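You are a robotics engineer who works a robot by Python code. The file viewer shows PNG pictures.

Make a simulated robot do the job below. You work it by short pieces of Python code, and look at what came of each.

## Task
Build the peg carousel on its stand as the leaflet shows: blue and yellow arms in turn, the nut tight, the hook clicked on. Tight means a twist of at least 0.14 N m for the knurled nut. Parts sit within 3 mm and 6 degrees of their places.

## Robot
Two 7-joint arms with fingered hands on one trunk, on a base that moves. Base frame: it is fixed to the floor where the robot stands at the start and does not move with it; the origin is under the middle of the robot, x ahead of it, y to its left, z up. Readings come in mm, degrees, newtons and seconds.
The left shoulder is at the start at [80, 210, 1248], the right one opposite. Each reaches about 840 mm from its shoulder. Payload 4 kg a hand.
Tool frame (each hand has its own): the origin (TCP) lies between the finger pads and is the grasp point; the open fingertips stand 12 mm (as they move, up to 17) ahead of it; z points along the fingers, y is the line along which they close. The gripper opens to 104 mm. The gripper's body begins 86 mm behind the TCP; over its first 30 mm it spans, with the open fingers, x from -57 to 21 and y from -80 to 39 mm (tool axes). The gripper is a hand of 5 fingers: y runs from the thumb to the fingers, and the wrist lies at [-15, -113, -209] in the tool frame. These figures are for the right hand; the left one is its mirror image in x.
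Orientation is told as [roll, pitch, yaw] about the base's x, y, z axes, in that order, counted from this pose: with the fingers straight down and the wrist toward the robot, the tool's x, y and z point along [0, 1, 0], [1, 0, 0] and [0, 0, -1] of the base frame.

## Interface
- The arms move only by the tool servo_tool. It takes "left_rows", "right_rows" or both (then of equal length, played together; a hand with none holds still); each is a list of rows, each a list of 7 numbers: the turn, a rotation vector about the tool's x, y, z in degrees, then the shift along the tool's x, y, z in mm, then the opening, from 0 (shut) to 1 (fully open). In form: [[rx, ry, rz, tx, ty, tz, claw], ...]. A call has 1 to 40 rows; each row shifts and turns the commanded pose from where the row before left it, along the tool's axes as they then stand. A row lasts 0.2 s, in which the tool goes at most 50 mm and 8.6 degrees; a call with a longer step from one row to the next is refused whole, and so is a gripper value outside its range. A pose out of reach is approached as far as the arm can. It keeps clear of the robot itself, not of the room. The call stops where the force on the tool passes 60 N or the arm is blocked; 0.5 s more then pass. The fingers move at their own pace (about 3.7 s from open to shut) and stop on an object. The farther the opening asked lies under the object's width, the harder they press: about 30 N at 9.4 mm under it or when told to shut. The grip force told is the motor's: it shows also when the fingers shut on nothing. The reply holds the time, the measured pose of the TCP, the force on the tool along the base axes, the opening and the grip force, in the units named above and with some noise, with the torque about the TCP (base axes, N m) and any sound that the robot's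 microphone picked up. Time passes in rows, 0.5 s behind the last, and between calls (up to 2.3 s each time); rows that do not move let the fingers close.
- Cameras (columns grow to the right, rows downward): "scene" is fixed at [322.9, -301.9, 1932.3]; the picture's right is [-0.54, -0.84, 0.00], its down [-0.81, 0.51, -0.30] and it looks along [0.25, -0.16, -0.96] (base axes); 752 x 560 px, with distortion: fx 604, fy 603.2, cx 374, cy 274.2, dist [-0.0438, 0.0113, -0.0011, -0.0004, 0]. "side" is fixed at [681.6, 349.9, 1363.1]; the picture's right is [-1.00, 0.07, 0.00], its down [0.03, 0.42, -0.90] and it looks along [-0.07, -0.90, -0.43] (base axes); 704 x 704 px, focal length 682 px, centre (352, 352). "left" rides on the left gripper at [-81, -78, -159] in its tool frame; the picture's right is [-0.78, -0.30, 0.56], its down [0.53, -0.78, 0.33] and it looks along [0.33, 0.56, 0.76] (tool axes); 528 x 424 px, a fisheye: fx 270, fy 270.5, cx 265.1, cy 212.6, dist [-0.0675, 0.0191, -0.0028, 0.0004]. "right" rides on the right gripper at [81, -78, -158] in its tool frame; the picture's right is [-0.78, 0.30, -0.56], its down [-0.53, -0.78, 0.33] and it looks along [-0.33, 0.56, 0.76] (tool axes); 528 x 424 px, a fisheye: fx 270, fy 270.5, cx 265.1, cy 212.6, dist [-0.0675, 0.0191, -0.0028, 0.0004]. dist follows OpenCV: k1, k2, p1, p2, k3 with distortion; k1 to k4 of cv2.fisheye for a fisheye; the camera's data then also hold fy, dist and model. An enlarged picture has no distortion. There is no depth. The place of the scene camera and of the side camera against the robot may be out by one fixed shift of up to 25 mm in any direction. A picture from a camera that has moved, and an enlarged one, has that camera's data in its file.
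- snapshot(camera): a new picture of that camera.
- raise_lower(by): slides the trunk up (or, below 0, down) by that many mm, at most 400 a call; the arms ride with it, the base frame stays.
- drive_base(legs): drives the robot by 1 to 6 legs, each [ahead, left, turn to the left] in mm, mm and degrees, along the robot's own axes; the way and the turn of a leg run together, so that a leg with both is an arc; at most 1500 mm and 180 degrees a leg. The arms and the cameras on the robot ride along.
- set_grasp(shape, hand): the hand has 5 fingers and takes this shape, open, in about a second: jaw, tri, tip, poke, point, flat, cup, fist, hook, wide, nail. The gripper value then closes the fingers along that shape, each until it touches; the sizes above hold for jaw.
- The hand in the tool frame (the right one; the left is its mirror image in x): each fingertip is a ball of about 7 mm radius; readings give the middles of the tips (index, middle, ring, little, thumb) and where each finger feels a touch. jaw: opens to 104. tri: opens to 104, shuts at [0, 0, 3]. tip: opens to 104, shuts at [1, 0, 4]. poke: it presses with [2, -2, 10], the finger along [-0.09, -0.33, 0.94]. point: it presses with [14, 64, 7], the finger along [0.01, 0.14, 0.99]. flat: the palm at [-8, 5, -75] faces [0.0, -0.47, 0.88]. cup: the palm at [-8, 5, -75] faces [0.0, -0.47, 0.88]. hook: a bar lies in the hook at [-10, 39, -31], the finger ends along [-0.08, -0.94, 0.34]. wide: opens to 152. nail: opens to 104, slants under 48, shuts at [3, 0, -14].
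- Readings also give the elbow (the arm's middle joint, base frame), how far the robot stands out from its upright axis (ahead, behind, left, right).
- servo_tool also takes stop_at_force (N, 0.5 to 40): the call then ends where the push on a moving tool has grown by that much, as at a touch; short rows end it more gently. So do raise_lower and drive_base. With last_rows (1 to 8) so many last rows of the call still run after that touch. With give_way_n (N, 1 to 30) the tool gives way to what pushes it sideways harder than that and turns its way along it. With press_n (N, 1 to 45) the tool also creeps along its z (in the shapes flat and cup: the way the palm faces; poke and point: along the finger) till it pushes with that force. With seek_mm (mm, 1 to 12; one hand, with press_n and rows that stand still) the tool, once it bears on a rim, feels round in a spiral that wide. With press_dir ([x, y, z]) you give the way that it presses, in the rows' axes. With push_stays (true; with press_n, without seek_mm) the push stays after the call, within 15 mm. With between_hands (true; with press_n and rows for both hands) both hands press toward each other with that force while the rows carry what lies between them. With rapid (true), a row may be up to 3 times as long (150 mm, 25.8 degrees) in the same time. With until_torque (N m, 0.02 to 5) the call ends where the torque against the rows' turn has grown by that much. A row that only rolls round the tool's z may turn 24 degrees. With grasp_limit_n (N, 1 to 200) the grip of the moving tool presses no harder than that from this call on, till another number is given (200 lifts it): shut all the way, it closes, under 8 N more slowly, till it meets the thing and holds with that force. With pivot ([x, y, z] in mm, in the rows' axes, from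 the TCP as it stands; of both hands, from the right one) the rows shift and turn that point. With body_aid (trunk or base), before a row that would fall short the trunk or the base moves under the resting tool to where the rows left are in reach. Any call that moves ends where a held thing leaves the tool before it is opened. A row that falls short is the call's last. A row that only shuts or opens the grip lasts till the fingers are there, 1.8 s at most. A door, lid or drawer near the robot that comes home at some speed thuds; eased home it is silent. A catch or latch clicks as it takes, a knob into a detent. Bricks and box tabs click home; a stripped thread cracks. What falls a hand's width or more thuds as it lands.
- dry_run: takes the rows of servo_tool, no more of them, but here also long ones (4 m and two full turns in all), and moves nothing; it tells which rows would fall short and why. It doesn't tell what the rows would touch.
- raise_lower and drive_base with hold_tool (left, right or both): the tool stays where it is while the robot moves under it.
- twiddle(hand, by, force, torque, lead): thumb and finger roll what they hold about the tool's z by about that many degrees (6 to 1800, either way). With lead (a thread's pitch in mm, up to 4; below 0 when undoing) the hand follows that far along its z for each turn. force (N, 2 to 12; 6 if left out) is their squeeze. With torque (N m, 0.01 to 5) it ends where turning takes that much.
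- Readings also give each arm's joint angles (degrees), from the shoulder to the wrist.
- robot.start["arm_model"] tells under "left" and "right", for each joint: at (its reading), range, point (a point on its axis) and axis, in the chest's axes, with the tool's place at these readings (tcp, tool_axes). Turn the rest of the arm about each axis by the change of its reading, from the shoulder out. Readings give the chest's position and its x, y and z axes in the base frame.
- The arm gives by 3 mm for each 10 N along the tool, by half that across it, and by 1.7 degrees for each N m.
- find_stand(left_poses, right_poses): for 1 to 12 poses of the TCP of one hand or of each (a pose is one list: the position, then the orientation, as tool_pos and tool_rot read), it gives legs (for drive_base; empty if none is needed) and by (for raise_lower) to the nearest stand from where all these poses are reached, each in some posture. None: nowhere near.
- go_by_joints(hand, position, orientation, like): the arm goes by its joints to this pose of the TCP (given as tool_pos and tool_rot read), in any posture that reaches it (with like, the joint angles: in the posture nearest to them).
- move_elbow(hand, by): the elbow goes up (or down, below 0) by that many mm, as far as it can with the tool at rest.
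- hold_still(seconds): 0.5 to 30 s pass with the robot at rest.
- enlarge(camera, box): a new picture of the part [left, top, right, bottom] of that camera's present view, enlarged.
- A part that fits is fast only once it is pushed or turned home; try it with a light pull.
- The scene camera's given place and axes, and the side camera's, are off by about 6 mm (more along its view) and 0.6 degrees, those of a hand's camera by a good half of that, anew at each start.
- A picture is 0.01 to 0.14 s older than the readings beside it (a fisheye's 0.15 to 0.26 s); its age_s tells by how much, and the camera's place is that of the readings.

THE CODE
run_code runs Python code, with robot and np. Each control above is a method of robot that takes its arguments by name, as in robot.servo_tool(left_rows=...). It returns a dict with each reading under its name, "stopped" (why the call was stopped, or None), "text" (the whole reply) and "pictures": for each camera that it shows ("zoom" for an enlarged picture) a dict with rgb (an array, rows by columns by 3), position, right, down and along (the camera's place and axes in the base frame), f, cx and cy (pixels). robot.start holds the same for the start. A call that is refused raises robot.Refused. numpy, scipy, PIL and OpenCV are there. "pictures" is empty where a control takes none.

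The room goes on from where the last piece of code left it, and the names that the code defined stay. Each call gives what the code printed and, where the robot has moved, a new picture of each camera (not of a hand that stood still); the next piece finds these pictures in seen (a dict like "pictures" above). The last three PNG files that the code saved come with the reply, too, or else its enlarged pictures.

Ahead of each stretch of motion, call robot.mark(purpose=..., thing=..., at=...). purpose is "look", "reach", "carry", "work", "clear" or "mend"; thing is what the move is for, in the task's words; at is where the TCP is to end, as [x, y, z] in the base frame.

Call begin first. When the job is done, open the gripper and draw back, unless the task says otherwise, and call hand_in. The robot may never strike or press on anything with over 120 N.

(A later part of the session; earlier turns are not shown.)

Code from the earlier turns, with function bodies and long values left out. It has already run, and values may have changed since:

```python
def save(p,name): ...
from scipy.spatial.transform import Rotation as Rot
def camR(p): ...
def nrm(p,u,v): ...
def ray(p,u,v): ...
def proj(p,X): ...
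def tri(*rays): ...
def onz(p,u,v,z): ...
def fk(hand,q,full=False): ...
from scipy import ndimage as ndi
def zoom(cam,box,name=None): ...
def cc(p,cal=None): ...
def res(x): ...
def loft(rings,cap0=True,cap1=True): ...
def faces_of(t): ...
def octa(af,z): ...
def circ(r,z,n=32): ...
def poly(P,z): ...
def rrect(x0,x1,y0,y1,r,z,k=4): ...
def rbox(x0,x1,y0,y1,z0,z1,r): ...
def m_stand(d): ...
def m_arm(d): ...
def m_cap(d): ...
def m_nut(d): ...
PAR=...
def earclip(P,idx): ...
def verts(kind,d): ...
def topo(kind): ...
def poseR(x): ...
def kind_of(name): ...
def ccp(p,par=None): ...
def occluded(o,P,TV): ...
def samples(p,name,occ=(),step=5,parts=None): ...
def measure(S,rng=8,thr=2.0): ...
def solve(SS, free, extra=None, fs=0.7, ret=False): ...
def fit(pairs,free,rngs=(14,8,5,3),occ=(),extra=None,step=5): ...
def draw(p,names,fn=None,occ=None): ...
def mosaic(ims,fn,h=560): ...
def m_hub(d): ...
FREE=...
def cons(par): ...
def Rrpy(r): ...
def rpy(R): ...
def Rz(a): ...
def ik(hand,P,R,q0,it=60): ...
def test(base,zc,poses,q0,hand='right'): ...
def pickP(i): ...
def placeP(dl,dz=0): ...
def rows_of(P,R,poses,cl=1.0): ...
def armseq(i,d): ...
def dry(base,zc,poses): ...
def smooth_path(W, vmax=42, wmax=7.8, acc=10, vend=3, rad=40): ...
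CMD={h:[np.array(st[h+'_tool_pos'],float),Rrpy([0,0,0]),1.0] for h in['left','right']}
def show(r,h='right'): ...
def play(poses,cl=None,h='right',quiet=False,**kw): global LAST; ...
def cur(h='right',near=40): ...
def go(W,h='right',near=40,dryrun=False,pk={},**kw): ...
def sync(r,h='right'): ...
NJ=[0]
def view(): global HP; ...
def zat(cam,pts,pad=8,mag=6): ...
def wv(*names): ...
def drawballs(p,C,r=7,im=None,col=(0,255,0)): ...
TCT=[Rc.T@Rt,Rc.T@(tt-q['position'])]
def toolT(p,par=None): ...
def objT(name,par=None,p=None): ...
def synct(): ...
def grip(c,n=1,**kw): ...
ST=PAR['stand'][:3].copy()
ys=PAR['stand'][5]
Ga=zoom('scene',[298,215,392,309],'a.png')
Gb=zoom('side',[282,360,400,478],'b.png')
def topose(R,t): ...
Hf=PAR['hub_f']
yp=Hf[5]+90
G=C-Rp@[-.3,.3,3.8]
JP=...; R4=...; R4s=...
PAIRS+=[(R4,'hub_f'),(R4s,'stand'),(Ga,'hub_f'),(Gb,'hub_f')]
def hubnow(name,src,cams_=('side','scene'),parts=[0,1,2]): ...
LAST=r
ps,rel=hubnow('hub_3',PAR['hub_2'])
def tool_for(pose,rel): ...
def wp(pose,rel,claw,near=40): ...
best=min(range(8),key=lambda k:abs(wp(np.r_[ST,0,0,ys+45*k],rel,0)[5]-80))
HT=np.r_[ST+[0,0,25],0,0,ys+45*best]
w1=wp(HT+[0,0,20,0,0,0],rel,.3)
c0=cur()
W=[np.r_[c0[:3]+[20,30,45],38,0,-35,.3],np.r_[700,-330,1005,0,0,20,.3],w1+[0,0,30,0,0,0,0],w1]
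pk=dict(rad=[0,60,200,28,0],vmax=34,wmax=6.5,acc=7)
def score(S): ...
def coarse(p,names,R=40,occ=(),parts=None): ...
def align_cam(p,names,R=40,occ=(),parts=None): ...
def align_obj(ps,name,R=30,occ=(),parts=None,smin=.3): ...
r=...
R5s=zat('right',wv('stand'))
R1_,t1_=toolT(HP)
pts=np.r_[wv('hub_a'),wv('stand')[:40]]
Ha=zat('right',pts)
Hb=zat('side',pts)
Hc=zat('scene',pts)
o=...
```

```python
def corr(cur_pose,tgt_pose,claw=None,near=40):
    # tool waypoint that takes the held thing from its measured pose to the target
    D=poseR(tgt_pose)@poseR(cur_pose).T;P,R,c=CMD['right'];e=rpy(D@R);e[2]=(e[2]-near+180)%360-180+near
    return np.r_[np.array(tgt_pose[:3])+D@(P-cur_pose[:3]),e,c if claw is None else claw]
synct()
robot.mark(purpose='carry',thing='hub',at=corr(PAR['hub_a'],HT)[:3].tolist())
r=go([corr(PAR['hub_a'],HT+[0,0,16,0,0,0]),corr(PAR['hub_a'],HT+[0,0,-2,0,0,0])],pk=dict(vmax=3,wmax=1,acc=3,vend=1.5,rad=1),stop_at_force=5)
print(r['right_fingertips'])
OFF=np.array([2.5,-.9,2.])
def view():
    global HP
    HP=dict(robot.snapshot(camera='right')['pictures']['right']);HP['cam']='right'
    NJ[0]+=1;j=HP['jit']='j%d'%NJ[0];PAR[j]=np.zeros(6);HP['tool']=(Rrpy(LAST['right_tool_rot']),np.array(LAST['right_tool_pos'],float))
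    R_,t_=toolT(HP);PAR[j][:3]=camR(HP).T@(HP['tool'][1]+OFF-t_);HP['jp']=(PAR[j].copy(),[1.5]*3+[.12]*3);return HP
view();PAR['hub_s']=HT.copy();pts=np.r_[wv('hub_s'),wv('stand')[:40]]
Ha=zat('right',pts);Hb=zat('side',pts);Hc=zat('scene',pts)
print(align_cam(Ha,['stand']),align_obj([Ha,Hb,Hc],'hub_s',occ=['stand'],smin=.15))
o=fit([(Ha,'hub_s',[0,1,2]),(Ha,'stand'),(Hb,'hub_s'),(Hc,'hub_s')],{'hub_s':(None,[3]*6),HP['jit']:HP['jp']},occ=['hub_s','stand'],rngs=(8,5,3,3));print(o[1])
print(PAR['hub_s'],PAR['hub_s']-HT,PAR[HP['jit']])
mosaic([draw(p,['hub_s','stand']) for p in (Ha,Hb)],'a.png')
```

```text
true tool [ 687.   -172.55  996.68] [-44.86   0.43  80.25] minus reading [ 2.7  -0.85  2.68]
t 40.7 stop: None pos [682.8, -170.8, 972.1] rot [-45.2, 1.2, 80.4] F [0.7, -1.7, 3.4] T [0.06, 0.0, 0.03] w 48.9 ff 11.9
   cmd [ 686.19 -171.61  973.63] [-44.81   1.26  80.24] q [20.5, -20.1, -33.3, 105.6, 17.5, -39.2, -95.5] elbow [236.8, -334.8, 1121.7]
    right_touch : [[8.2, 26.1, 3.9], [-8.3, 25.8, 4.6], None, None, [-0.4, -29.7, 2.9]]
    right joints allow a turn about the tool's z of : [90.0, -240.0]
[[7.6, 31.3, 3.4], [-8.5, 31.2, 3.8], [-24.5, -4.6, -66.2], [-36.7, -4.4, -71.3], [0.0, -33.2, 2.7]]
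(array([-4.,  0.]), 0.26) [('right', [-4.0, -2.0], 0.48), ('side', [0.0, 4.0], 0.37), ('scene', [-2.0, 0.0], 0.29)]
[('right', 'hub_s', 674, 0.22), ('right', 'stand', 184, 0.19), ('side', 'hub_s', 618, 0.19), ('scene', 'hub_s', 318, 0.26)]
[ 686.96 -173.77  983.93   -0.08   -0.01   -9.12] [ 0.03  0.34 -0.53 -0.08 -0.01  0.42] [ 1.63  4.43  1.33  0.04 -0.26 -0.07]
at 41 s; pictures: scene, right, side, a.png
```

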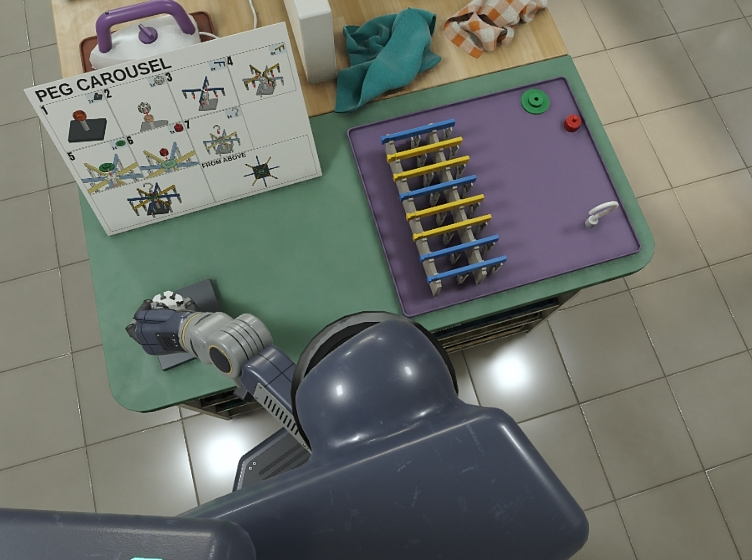

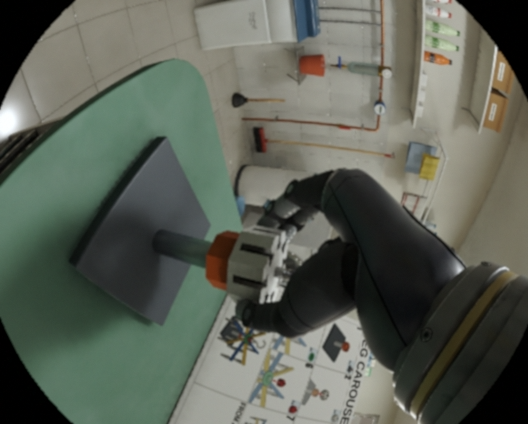

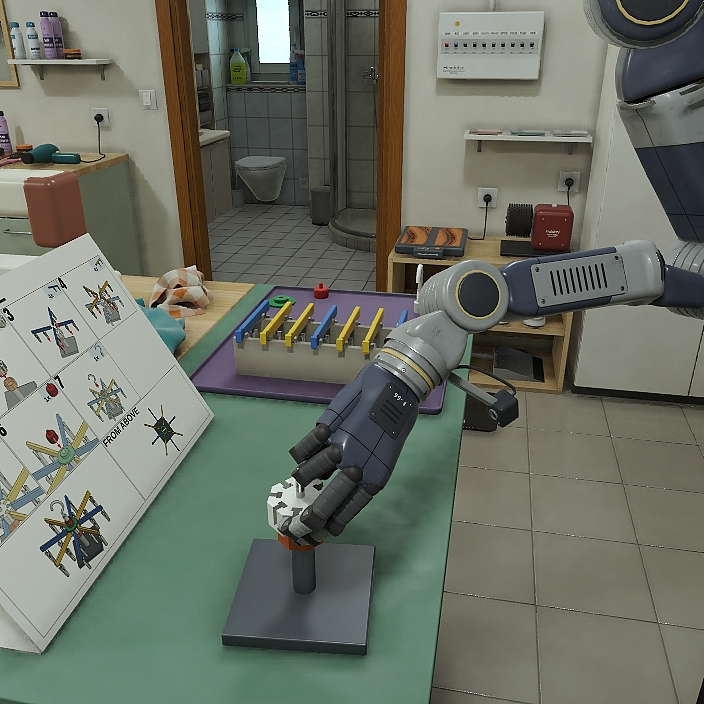

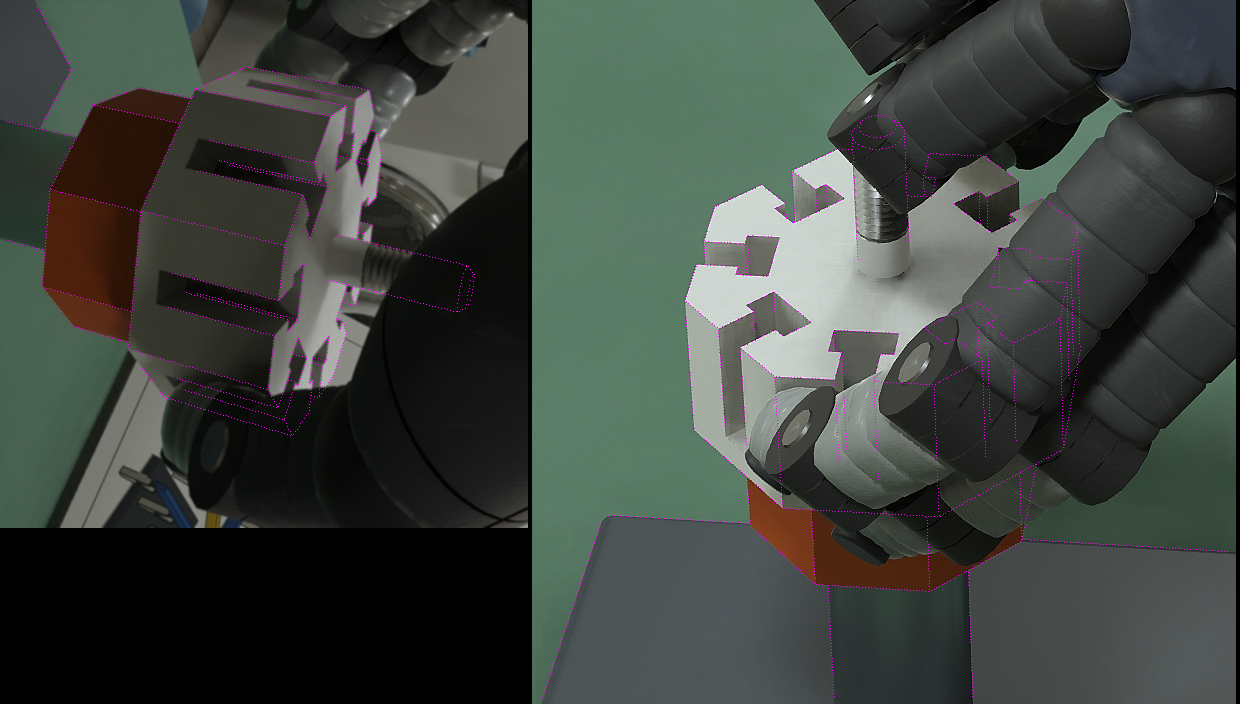

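```python
synct()
GX=40;OPN=.2
def pickW(i,dz=0,claw=OPN):
    a=PAR['arm%d'%i];return np.r_[a[:3]+Rz(a[5])@[GX,0,-4.5+dz],0,0,a[5]+90,claw]
robot.mark(purpose='clear',thing='hub',at=(cur()[:3]+[0,0,65]).tolist())
r=grip(.7)
c0=cur()
W=[c0+[-8,0,70,0,0,0,0],np.r_[650,-420,1035,-15,0,25,.42],pickW(7,65),pickW(7,24)]
pk=dict(rad=[0,22,200,35,0])
if go(W,dryrun=True,pk=pk):
    robot.mark(purpose='reach',thing='blue arm',at=pickW(7)[:3].tolist())
    r=go(W,pk=pk);print(r['right_fingertips'])
    INRACK=list(range(8))
    def locate_rack(i):
        view();ns=['arm%d'%k for k in INRACK if abs(k-i)<=1];a=PAR['arm%d'%i]
        p=zat('right',a[:3]+np.array([[-5,-48,0],[-5,48,0],[75,48,0],[75,-48,0],[-5,0,-20]])@Rz(a[5]).T,4)
        al=align_cam(p,ns,24,ns);o=fit([(p,n) for n in ns],{HP['jit']:HP['jp']},rngs=(6,4,3),occ=ns,step=4);print(al,o[1],o[0][HP['jit']]);synct();return p,ns
    p,ns=locate_rack(7)
    R_,t_=toolT(HP);tips=np.array(r['right_fingertips'])@R_.T+t_
    c=zat('side',np.r_[tips,wv('arm7','arm6')],10)
    mosaic([drawballs(p,tips,im=draw(p,ns)),drawballs(c,tips)],'a.png')
```

```text
true tool [ 686.14 -171.17  974.9 ] [-45.07   1.26  80.23] minus reading [ 3.34 -0.37  2.8 ]
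t 42.6 stop: None pos [683.3, -170.6, 971.7] rot [-45.2, 1.2, 80.4] F [-0.5, -0.7, 0.1] T [0.0, 0.0, 0.02] w 73.7 ff 0.1
   cmd [ 686.14 -171.17  974.9 ] [-45.07   1.26  80.23] q [20.4, -20.1, -33.3, 105.6, 17.4, -39.2, -95.4] elbow [236.8, -334.8, 1121.7]
    right_mean force : [-0.31, -0.32, 0.6]
    right joints allow a turn about the tool's z of : [90.0, -240.0]
21 rows: every row is in reach
t 47.3 stop: None pos [496.5, -607.3, 964.5] rot [-0.1, 0.4, -15.8] F [0.2, 0.0, -0.3] T [0.02, 0.0, 0.0] w 18.9 ff 0.0
   cmd [ 500.82 -607.35  966.6 ] [  0.     0.   -16.09] q [70.0, -6.8, 14.6, 106.6, 34.7, -83.6, -63.9] elbow [336.6, -303.0, 1099.6]
    right joints allow a turn about the tool's z of : [130.0, -50.0]
[[7.9, 18.3, 4.5], [-9.0, 17.4, 4.2], [-24.3, -7.2, -55.8], [-37.1, -7.8, -61.8], [-0.1, -17.9, 2.0]]
(array([ 0., -2.]), 0.38) [('right', 'arm6', 158, 0.44), ('right', 'arm7', 138, 0.13)] [0.42 0.4  0.42 0.1  0.11 0.07]
true tool [ 499.59 -608.7   964.71] [ -0.16   0.4  -16.01] minus reading [ 3.09 -1.4   0.21]
at 47 s; pictures: scene, right, side, a.png
```

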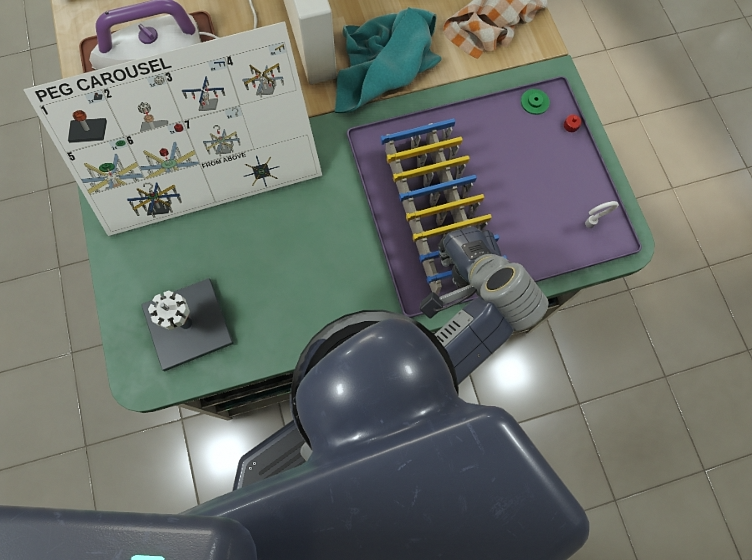

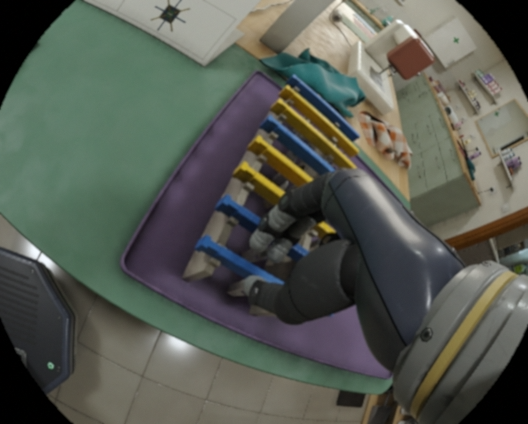

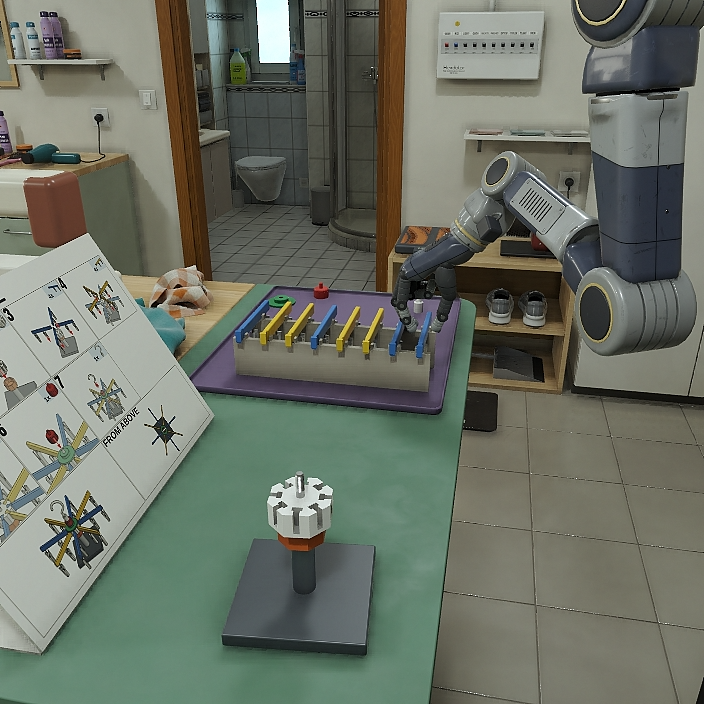

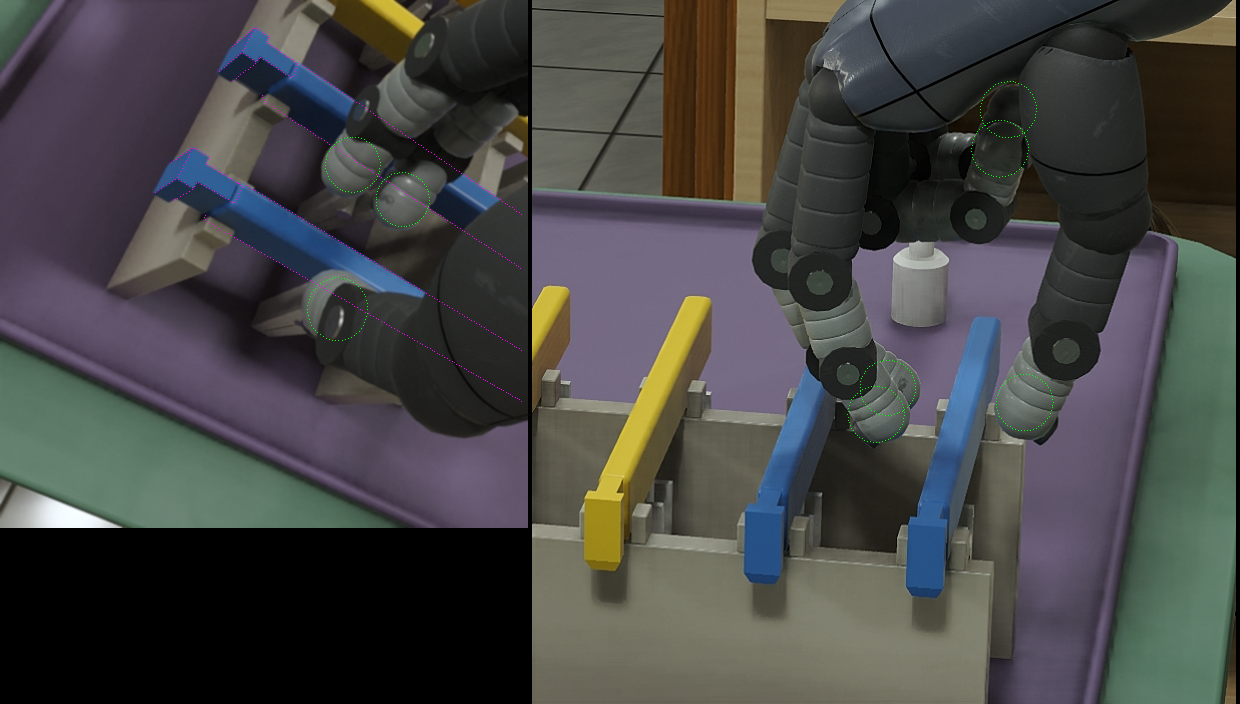

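```python
pts=np.r_[wv('hub_s'),wv('stand')[:40]];Hb=zat('side',pts);Hc=zat('scene',pts);PAR['stand_c']=PAR['stand'].copy()
o=fit([(Hb,'hub_s'),(Hc,'hub_s'),(Hb,'stand_c'),(Hc,'stand_c')],{'hub_s':(None,[3]*6),'stand_c':(None,[3,3,0,0,0,3])},occ=['hub_s','stand_c'],rngs=(6,4,3));print(o[1],PAR['hub_s'],PAR['stand_c']-PAR['stand'])
p,ns=locate_rack(7)
r=go([pickW(7,14,.16),pickW(7,0,.16)],pk=dict(vmax=8,acc=4,vend=2,rad=4))
p,ns=locate_rack(7);print(pickW(7),r['right_fingertips'])
r=grip(0,2,grasp_limit_n=10);print(r['right_fingertips'])
def armnow(name,src,others=(),cams_=('side','scene'),R=24):
    PAR[name]=np.array(src,float);view();x=PAR[name];Rm=poseR(x)
    ph=zat('right',x[:3]+np.array([[-15,-20,0],[-15,20,0],[70,20,0],[70,-20,0],[-5,0,-20]])@Rm.T,4);ps=[zat(c,wv(name)) for c in cams_]+[ph]
    occ=[name]+list(others);al=align_obj(ps,name,R,occ,smin=.25)
    o=fit([(p,name) for p in ps]+[(ph,n) for n in others],{name:(None,[2,2,2,5,3,3]),HP['jit']:HP['jp']},occ=occ,rngs=(12,8,5,3,3),step=4);R_,t_=toolT(HP)
    rel=(R_.T@poseR(PAR[name]),R_.T@(PAR[name][:3]-t_));print(al,o[1],'\n pose',PAR[name],'sd',o[0][name])
    print(' in hand',rel[1],topose(Rrpy([0,0,90])@rel[0],rel[1])[3:]);return ps,rel
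ps,rel=armnow('arm7_g',PAR['arm7'],['arm6'])
mosaic([draw(p,['arm7_g']) for p in ps],'a.png')
```

```text
[('side', 'hub_s', 1005, 0.13), ('scene', 'hub_s', 542, 0.1), ('side', 'stand_c', 289, 0.11), ('scene', 'stand_c', 260, 0.22)] [ 686.94 -173.89  983.94    0.07   -0.04   -9.01] [ 0.   -0.01  0.    0.    0.   -0.03]
(array([ 0., -2.]), 0.38) [('right', 'arm6', 158, 0.46), ('right', 'arm7', 138, 0.12)] [0.42 0.4  0.42 0.1  0.11 0.07]
true tool [ 499.6 -608.7  964.7] [ -0.16   0.4  -16.01] minus reading [ 3.1 -1.4  0.2]
t 48.6 stop: None pos [498.7, -606.0, 941.8] rot [0.1, -0.2, -16.4] F [-0.4, -0.4, 0.5] T [-0.01, -0.03, 0.02] w 18.8 ff 0.1
   cmd [ 500.82 -607.35  942.6 ] [  0.     0.   -16.09] q [69.7, -8.2, 14.5, 103.1, 35.8, -79.1, -65.7] elbow [334.8, -297.0, 1102.6]
    right_touch : [None, [-7.6, 37.4, -4.3], None, None, None]
    right joints allow a turn about the tool's z of : [140.0, -60.0]
(array([ 0., -2.]), 0.36) [('right', 'arm6', 140, 0.3), ('right', 'arm7', 149, 0.24)] [0.38 0.36 0.41 0.1  0.11 0.07]
true tool [ 500.82 -607.2   943.57] [  0.15  -0.22 -16.46] minus reading [ 2.12 -1.2   1.77]
[ 500.82 -607.35  942.6     0.      0.    -16.09    0.2 ] [[7.5, 16.0, 4.1], [-9.0, 14.8, 3.8], [-24.6, -6.8, -54.6], [-35.1, -7.6, -62.2], [-0.1, -16.8, 1.9]]
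t 50.3 stop: None pos [500.6, -606.6, 940.5] rot [0.1, -0.3, -16.3] F [1.0, 0.3, -0.5] T [-0.01, -0.02, 0.0] w 4.4 ff 9.6
   cmd [ 500.82 -607.2   943.57] [  0.15  -0.22 -16.46] q [69.7, -8.1, 14.4, 103.1, 35.8, -78.9, -65.7] elbow [334.8, -297.0, 1102.6]
    right_mean force : [0.79, -0.27, 0.31]
    right_touch : [[8.2, 3.3, 3.5], [-9.6, 4.5, 4.0], None, None, [0.0, -4.0, 2.6]]
    right joints allow a turn about the tool's z of : [140.0, -60.0]
[[8.6, 7.6, 4.4], [-9.3, 8.0, 4.8], [-25.3, -6.4, -61.5], [-36.0, -6.8, -68.4], [-0.1, -10.3, 3.5]]
[('side', [2.0, -2.0], 0.54), ('scene', [2.0, 2.0], 0.32), ('right', [0.0, -6.0], 0.39)] [('side', 'arm7_g', 194, 0.46), ('scene', 'arm7_g', 189, 0.21), ('right', 'arm7_g', 183, 0.32), ('right', 'arm6', 129, 0.41)] 
 pose [ 511.44 -568.93  947.03   -0.7     0.12 -106.06] sd [0.06 0.09 0.14 0.28 0.09 0.04]
 in hand [40.23 -2.24 -6.46] [-0.89  0.07  0.3 ]
at 50 s; pictures: scene, right, side, a.png
```

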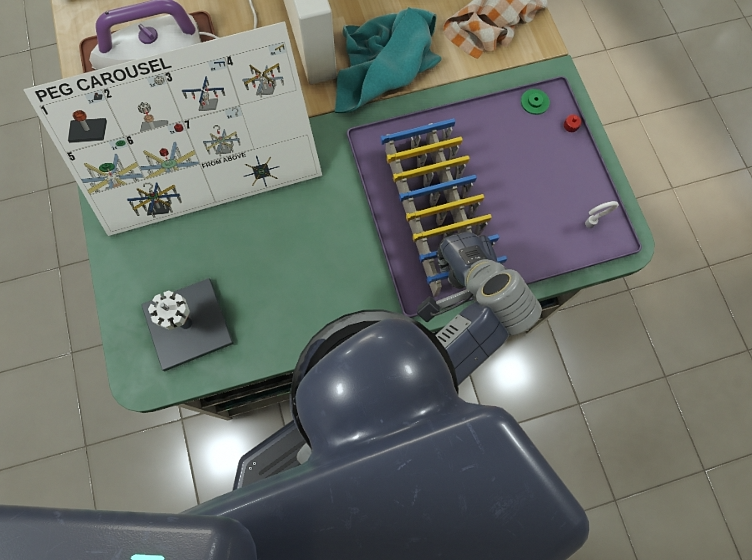

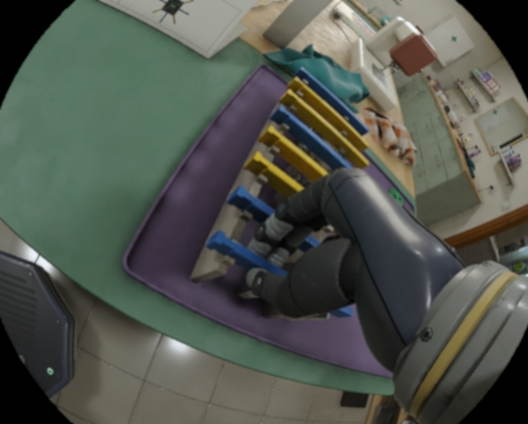

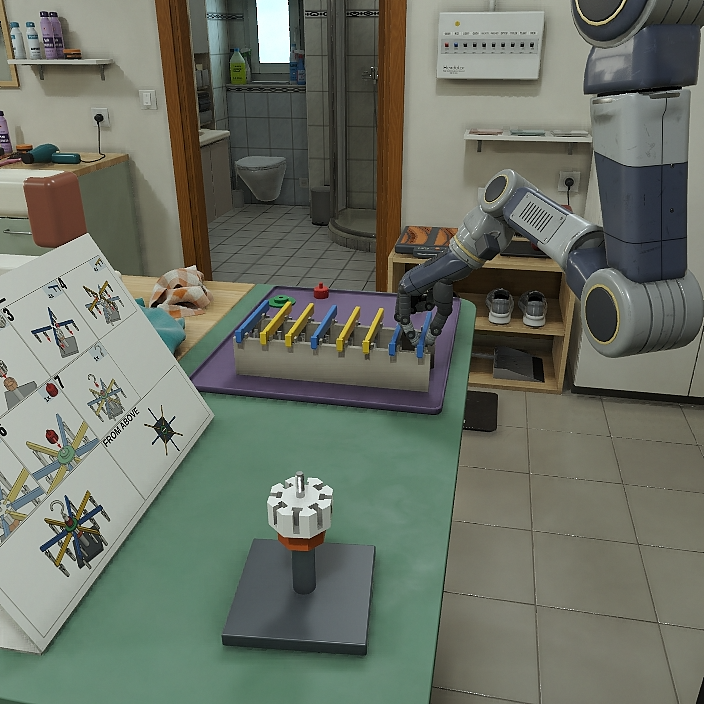

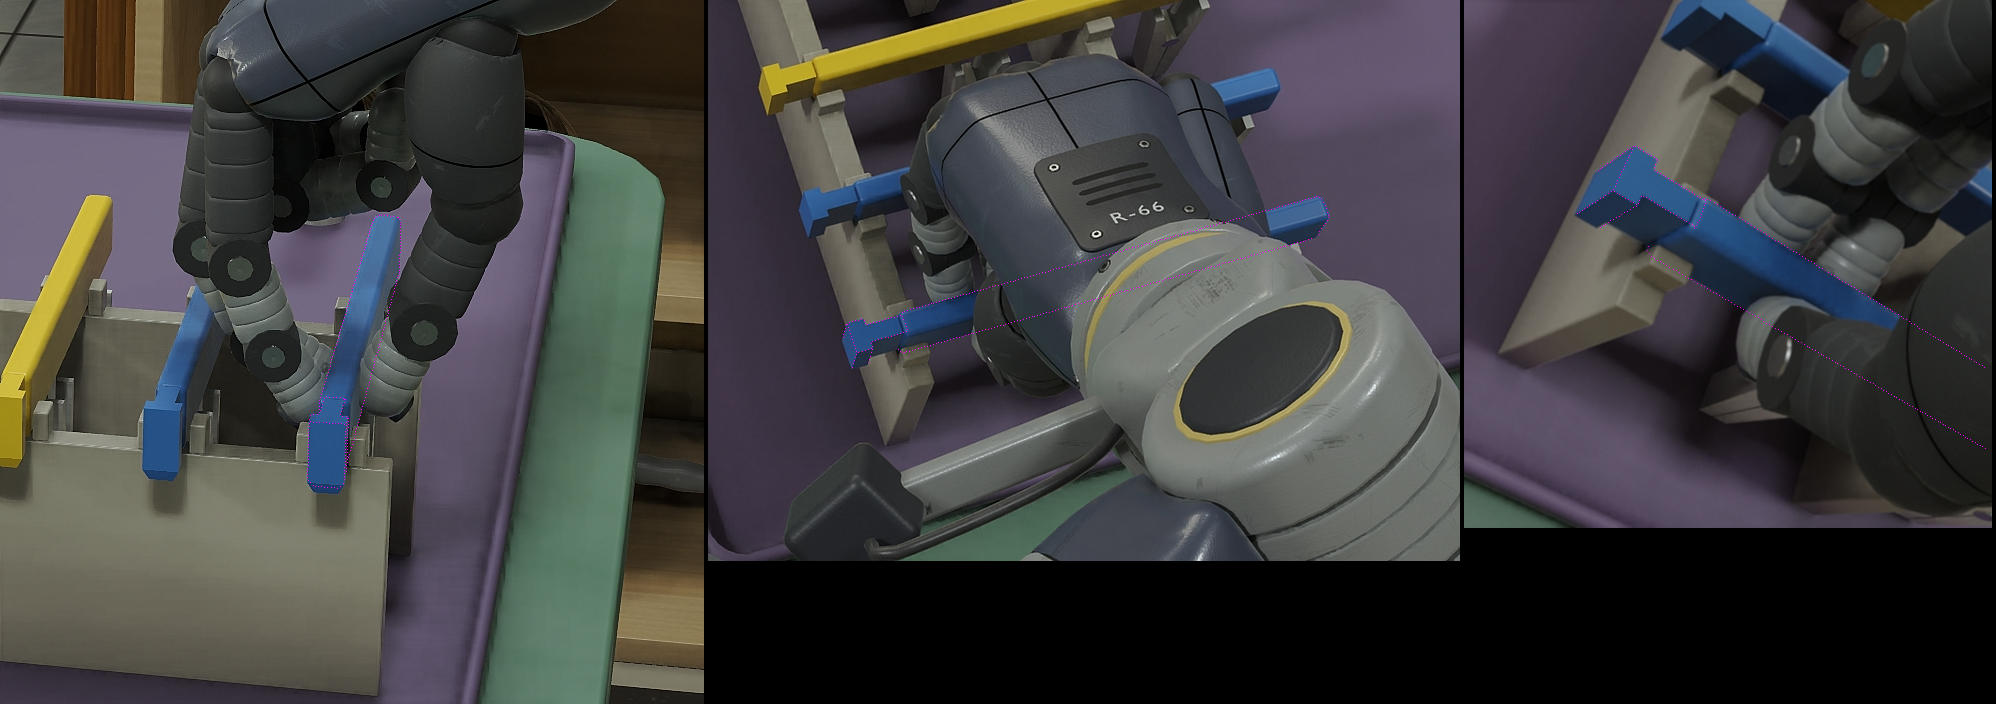

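```python
TCT[1]=TCT[1]+TCT[0]@[0,-1.2,.3];OFF=np.array([1.5,-.8,1.5])
R_,t_=toolT(HP);rel=(R_.T@poseR(PAR['arm7_g']),R_.T@(PAR['arm7_g'][:3]-t_));synct()
def slot(dl,hub='hub_s',dz=0):
    h=PAR[hub];R=poseR(h)@Rz(dl-90);return topose(R,h[:3]+R@[19.25,0,dz])
def held(rel):
    R_,t_=Rrpy(LAST['right_tool_rot']),np.array(LAST['right_tool_pos'])+OFF;return topose(R_@rel[0],R_@rel[1]+t_)
robot.mark(purpose='carry',thing='blue arm',at=wp(slot(0),rel,0)[:3].tolist())
r=go([cur()+[0,0,22,0,0,0,0]],pk=dict(acc=4,vend=2));print(r['right_fingertips'])
ps,rel=armnow('arm7_l',held(rel),['arm6'])
mosaic([draw(p,['arm7_l']) for p in ps],'a.png')
```

```text
true tool [ 501.13 -607.83  940.24] [  0.05  -0.19 -16.36] minus reading [ 0.53 -1.23 -0.26]
t 51.7 stop: None pos [498.2, -606.6, 963.9] rot [0.1, -0.2, -16.4] F [0.4, 0.1, -0.5] T [0.0, 0.0, -0.01] w 3.3 ff 9.6
   cmd [ 501.13 -607.83  962.24] [  0.05  -0.19 -16.36] q [69.6, -7.3, 15.0, 106.8, 35.3, -83.0, -63.4] elbow [334.7, -302.2, 1103.5]
    right_touch : [[8.6, 3.2, 2.6], [-7.5, 2.8, 4.2], None, None, [0.2, -5.5, 3.0]]
    right joints allow a turn about the tool's z of : [130.0, -50.0]
[[8.6, 7.6, 4.4], [-8.6, 7.7, 4.3], [-25.1, -3.6, -65.2], [-36.8, -5.2, -69.9], [-0.1, -10.3, 3.5]]
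[('side', [0.0, 10.0], 0.36), ('scene', [-2.0, 2.0], 0.24), ('right', [0.0, -2.0], 0.28)] [('side', 'arm7_l', 166, 0.26), ('scene', 'arm7_l', 192, 0.22), ('right', 'arm7_l', 182, 0.21), ('right', 'arm6', 128, 1.22)] 
 pose [ 510.3  -569.    971.06   -2.12    2.78 -106.52] sd [0.05 0.1  0.12 0.26 0.09 0.04]
 in hand [39.51  0.03 -6.8 ] [-2.37  2.72 -0.1 ]
at 52 s; pictures: scene, right, side, a.png
```

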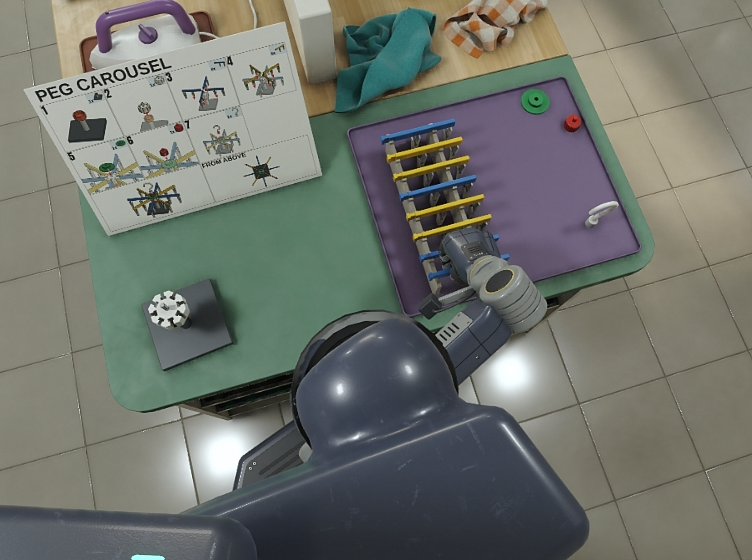

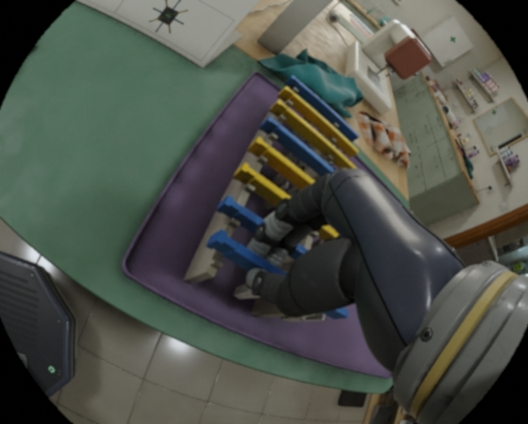

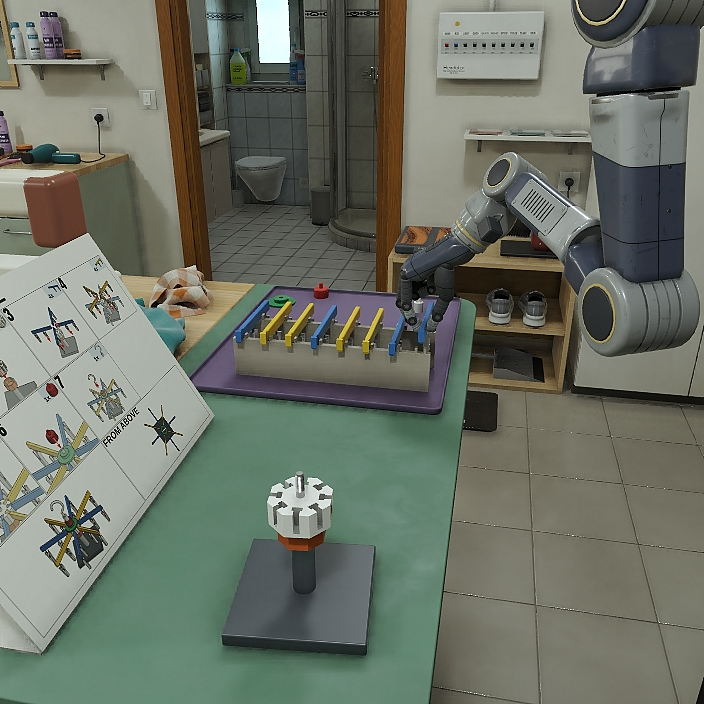

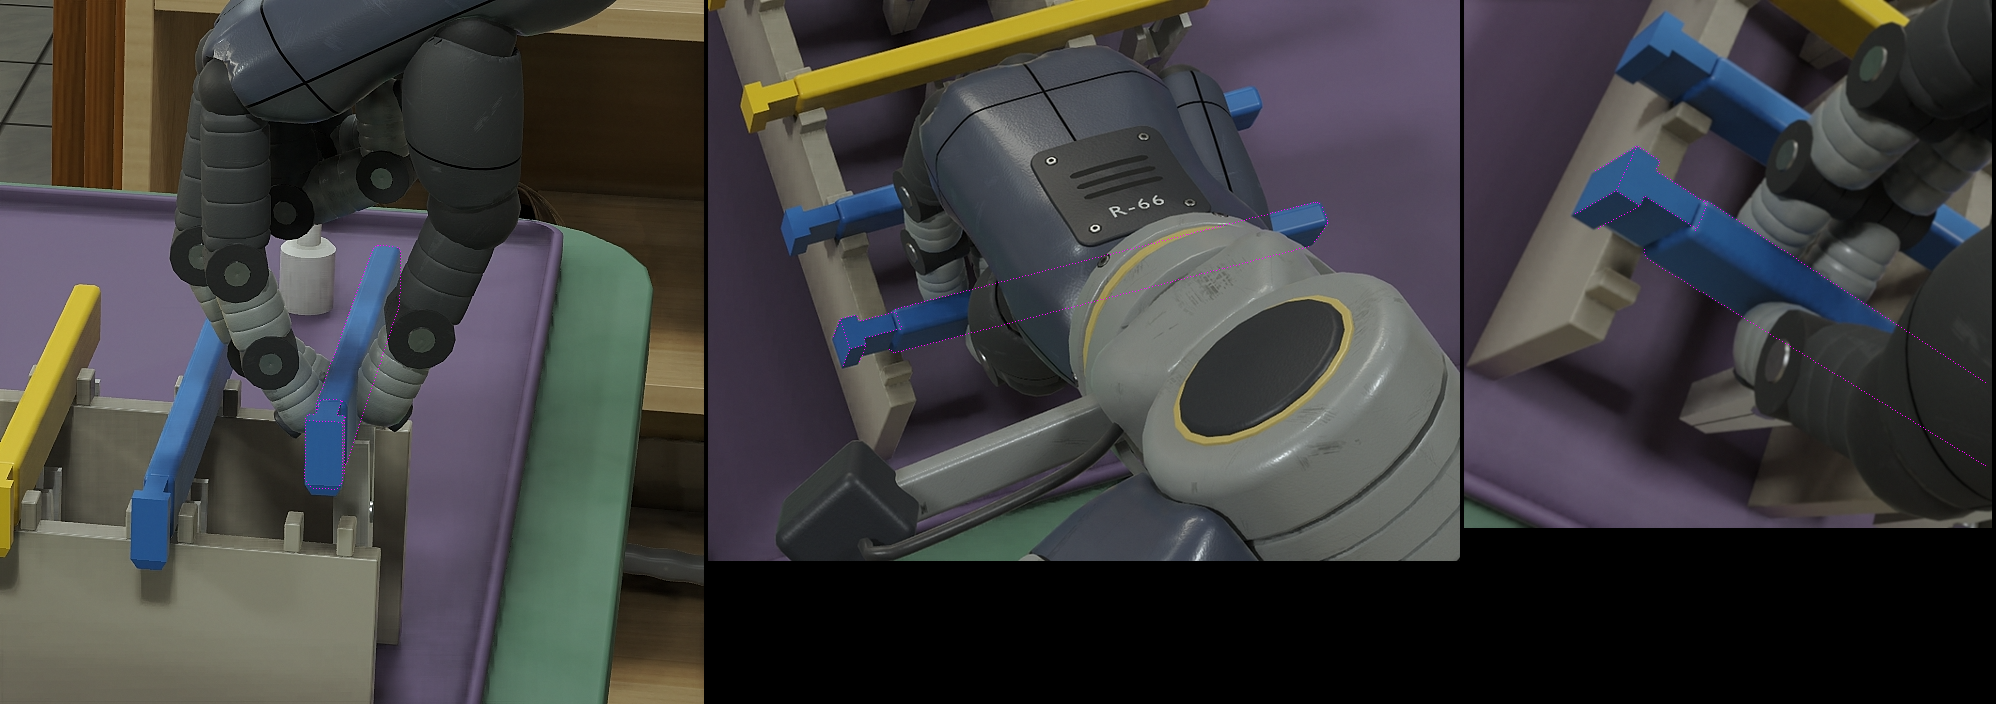

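```python
c0=cur();w1=wp(slot(0,dz=26),rel,0)
W=[np.r_[c0[:2],1042,c0[3:]],np.r_[630,-440,1048,(c0[3:]+w1[3:])/2],w1+[0,0,28,0,0,0,0],w1]
pk=dict(rad=[0,28,200,26,0],vmax=38,wmax=7.5,acc=7,vend=2)
if go(W,dryrun=True,pk=pk):
    r=go(W,pk=pk);print(r['right_fingertips'])
PLACED=[]
def hover(name,rel,fn='a.png',src=None,sig=[2,2,2,2,2,1.5],hubsig=[.3,.3,.2,1,1,1]):
    view();PAR[name]=held(rel) if src is None else np.array(src,float);x=PAR[name];Rm=poseR(x)
    near=np.r_[wv('hub_s')[:144],x[:3]+np.array([[-5,-10,0],[-5,10,0],[45,10,0],[45,-10,0],[45,0,-20]])@Rm.T]
    ph=zat('right',near,4);pd=zat('side',near,4);allp=np.r_[near,wv(name)];pd2=zat('side',allp,4);pc=zat('scene',allp,4);pw=zat('right',wv('stand'),4)
    occ=[name,'hub_s','stand']+PLACED
    R0_,t0_=toolT(HP);al=[align_cam(ph,['hub_s'],24,occ,[0,1])];R_,t_=toolT(HP)
    if src is None: PAR[name]=PAR[name]+np.r_[t_-t0_,0,0,0]
    al+=align_obj([pd2,pc,ph],name,16,occ,smin=.25)
    prs=[(p,name) for p in(ph,pd,pd2,pc)]+[(p,'hub_s',[0,1]) for p in(ph,pd,pc)]+[(pw,'stand')]
    o=fit(prs,{name:(None,sig),'hub_s':(None,hubsig),HP['jit']:HP['jp']},occ=occ,rngs=(12,8,5,3,3),step=4);R_,t_=toolT(HP)
    rel=(R_.T@poseR(PAR[name]),R_.T@(PAR[name][:3]-t_));print(al,'\n',o[1],'\n pose',PAR[name],'sd',o[0][name],'\n hub',PAR['hub_s'])
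    print(' in hand',rel[1],topose(Rrpy([0,0,90])@rel[0],rel[1])[3:]);synct()
    mosaic([draw(p,[name,'hub_s'],occ=occ) for p in (ph,pd,pc)],fn);return rel
def err(name,dl):
    s_=slot(dl);R=poseR(s_);e=topose(R.T@poseR(PAR[name]),R.T@(PAR[name][:3]-s_[:3]));print(' in slot axes (out, across, up, roll, pitch, yaw):',e,'foot',e[:3]+poseR(e)@[0,0,-18]);return e
rel=hover('arm7_p',rel);e=err('arm7_p',0)
```

```text
20 rows: every row is in reach
t 56.2 stop: None pos [673.3, -228.9, 1006.8] rot [-2.6, -2.6, -8.8] F [0.1, -0.2, -0.3] T [-0.02, 0.0, 0.04] w 3.4 ff 9.7
   cmd [ 677.95 -232.27 1004.95] [-2.65 -2.41 -8.86] q [41.2, -10.1, -65.8, 111.6, -32.9, -75.0, 32.5] elbow [294.9, -333.6, 1102.5]
    right_touch : [[8.4, 4.1, 3.4], [-7.4, 2.5, 3.8], None, None, [0.3, -6.1, 3.4]]
    right joints allow a turn about the tool's z of : [40.0, -250.0]
[[8.6, 7.6, 4.4], [-8.6, 7.7, 4.3], [-25.1, -3.6, -65.2], [-36.8, -5.2, -69.9], [-0.1, -10.3, 3.5]]
[(array([-4.,  0.]), 0.7), ('side', [-6.0, 8.0], 0.33), ('scene', [2.0, 2.0], 0.34), ('right', [0.0, -2.0], 0.51)] 
 [('right', 'arm7_p', 146, 0.27), ('side', 'arm7_p', 216, 0.31), ('side', 'arm7_p', 239, 0.25), ('scene', 'arm7_p', 195, 0.16), ('right', 'hub_s', 790, 0.18), ('side', 'hub_s', 1173, 0.12), ('scene', 'hub_s', 375, 0.27), ('right', 'stand', 249, 0.29)] 
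 pose [ 682.4  -191.5  1011.86    0.24   -0.06  -99.94] sd [0.03 0.08 0.08 0.15 0.17 0.06] 
 hub [ 686.94 -173.87  983.95    0.07   -0.04   -9.01]
 in hand [39.62  0.85 -6.73] [-2.25  2.48 -0.99]
true tool [ 675.6  -230.81 1006.9 ] [-2.58 -2.44 -8.9 ] minus reading [ 2.3  -1.91  0.1 ]
 in slot axes (out, across, up, roll, pitch, yaw): [-1.16 -1.71 27.94  0.2  -0.13 -0.94] foot [-1.12 -1.65  9.94]
at 56 s; pictures: scene, right, side, a.png
```

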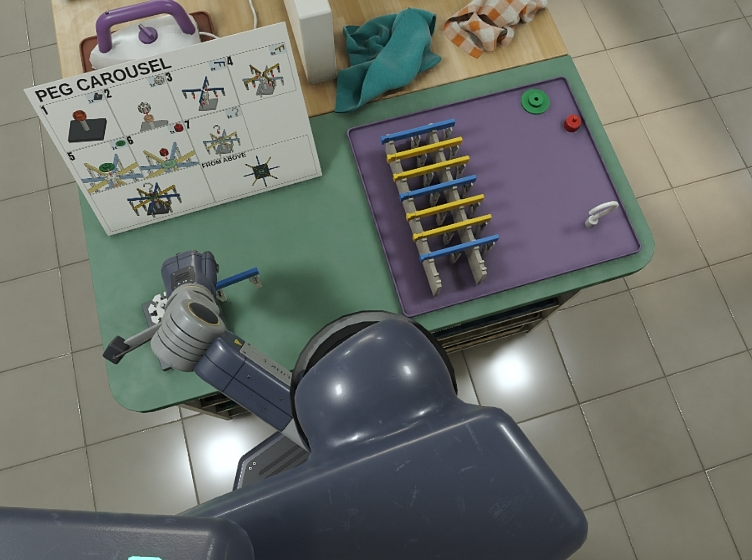

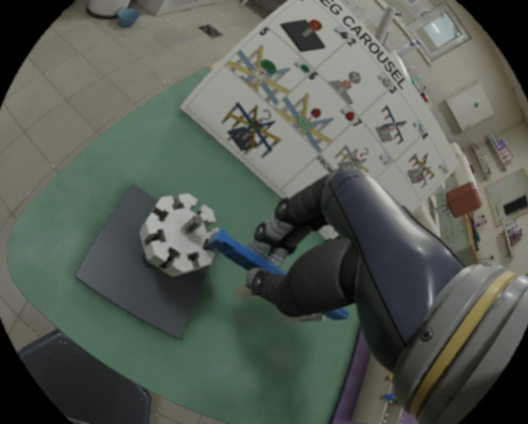

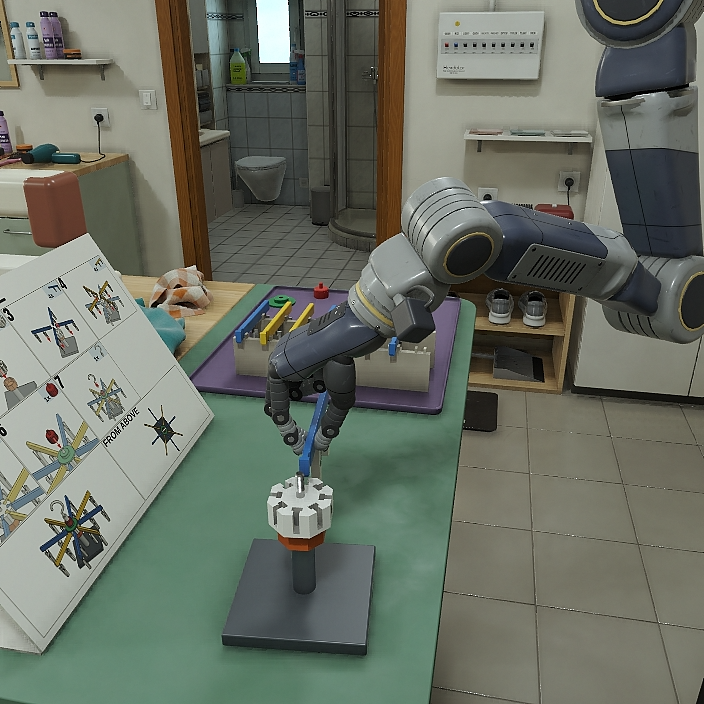

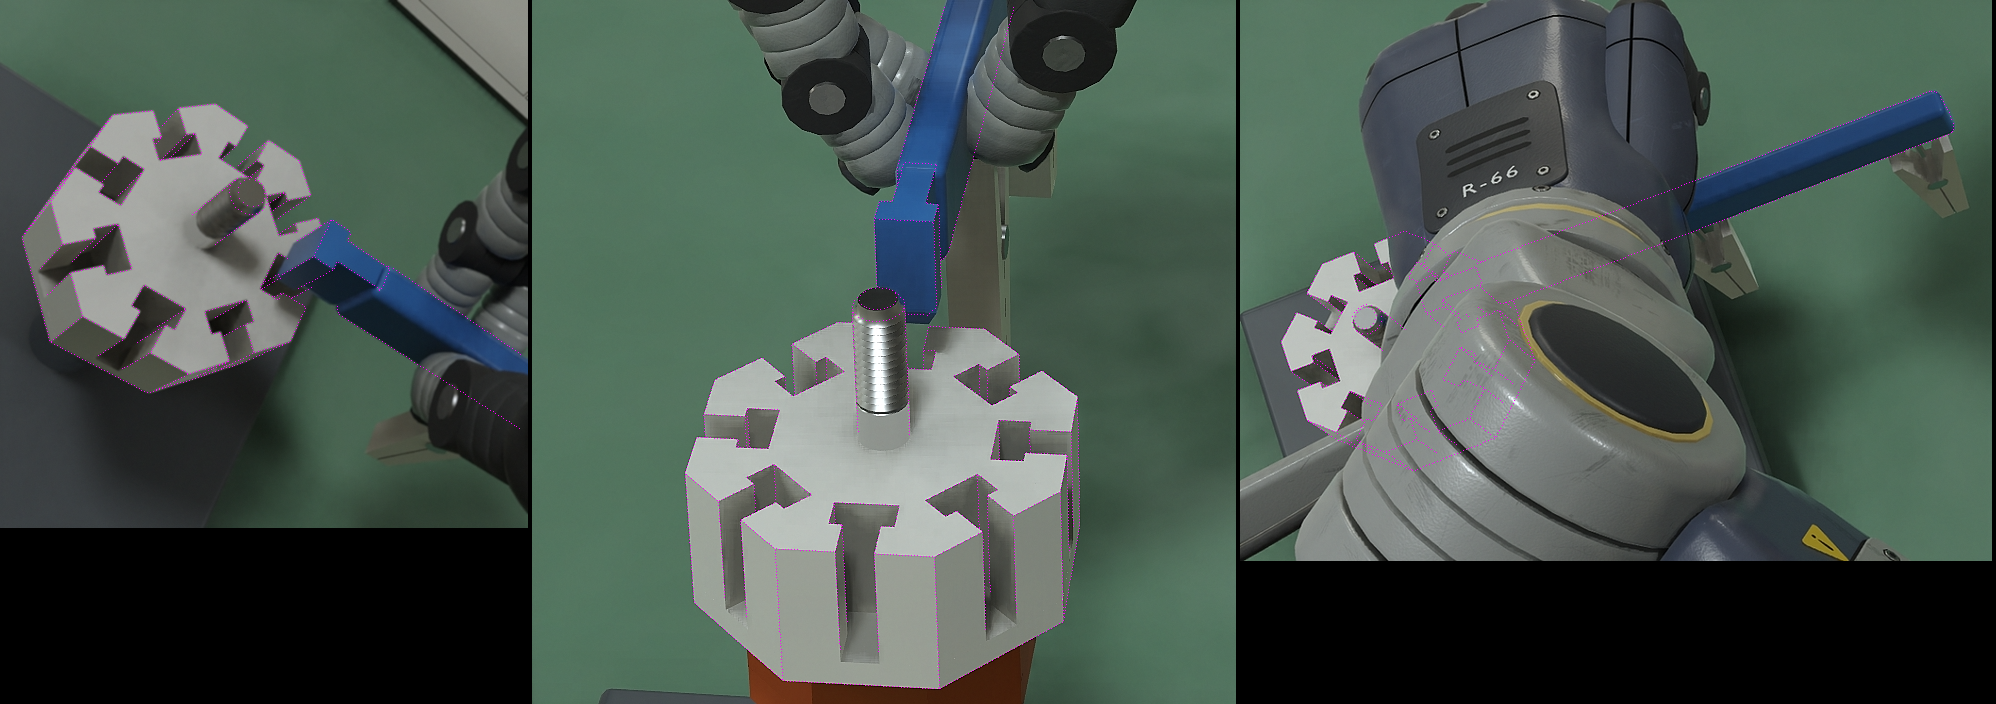

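```python
SLOW=dict(vmax=3,wmax=1,acc=3,vend=1.2,rad=1)
r=go([corr(PAR['arm7_p'],slot(0,dz=24)),corr(PAR['arm7_p'],slot(0,dz=21))],pk=SLOW,stop_at_force=3)
rel=hover('arm7_p',rel);e=err('arm7_p',0)
```

```text
t 57.5 stop: None pos [677.1, -232.0, 998.3] rot [-2.5, -2.5, -7.9] F [-0.6, 0.6, -0.5] T [0.02, 0.01, -0.01] w 3.4 ff 10.2
   cmd [ 677.74 -232.3   999.87] [-2.45 -2.25 -7.97] q [41.1, -10.4, -64.3, 110.5, -32.1, -73.0, 31.0] elbow [291.7, -332.7, 1106.7]
    right_touch : [[9.4, 3.7, 4.3], [-7.9, 3.0, 4.2], None, None, [0.2, -5.6, 2.3]]
    right joints allow a turn about the tool's z of : [10.0, -250.0]
[(array([2., 2.]), 0.73), ('side', [0.0, 0.0], 0.51), ('scene', [-2.0, 0.0], 0.36), ('right', [0.0, 0.0], 0.53)] 
 [('right', 'arm7_p', 142, 0.14), ('side', 'arm7_p', 214, 0.28), ('side', 'arm7_p', 251, 0.25), ('scene', 'arm7_p', 188, 0.14), ('right', 'hub_s', 797, 0.15), ('side', 'hub_s', 1172, 0.12), ('scene', 'hub_s', 381, 0.24), ('right', 'stand', 236, 0.16)] 
 pose [ 684.84 -192.53 1005.24    0.19   -0.37  -99.02] sd [0.03 0.08 0.07 0.16 0.14 0.05] 
 hub [ 686.94 -173.89  983.93    0.07   -0.03   -9.03]
 in hand [39.74  0.58 -7.04] [-2.26  2.33 -1.01]
true tool [ 678.95 -232.13 1000.1 ] [-2.74 -2.4  -7.94] minus reading [ 1.85 -0.13  1.8 ]
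 in slot axes (out, across, up, roll, pitch, yaw): [-0.54  0.87 21.33  0.16 -0.44  0.02] foot [-0.4   0.92  3.33]
at 57 s; pictures: scene, right, side, a.png
```

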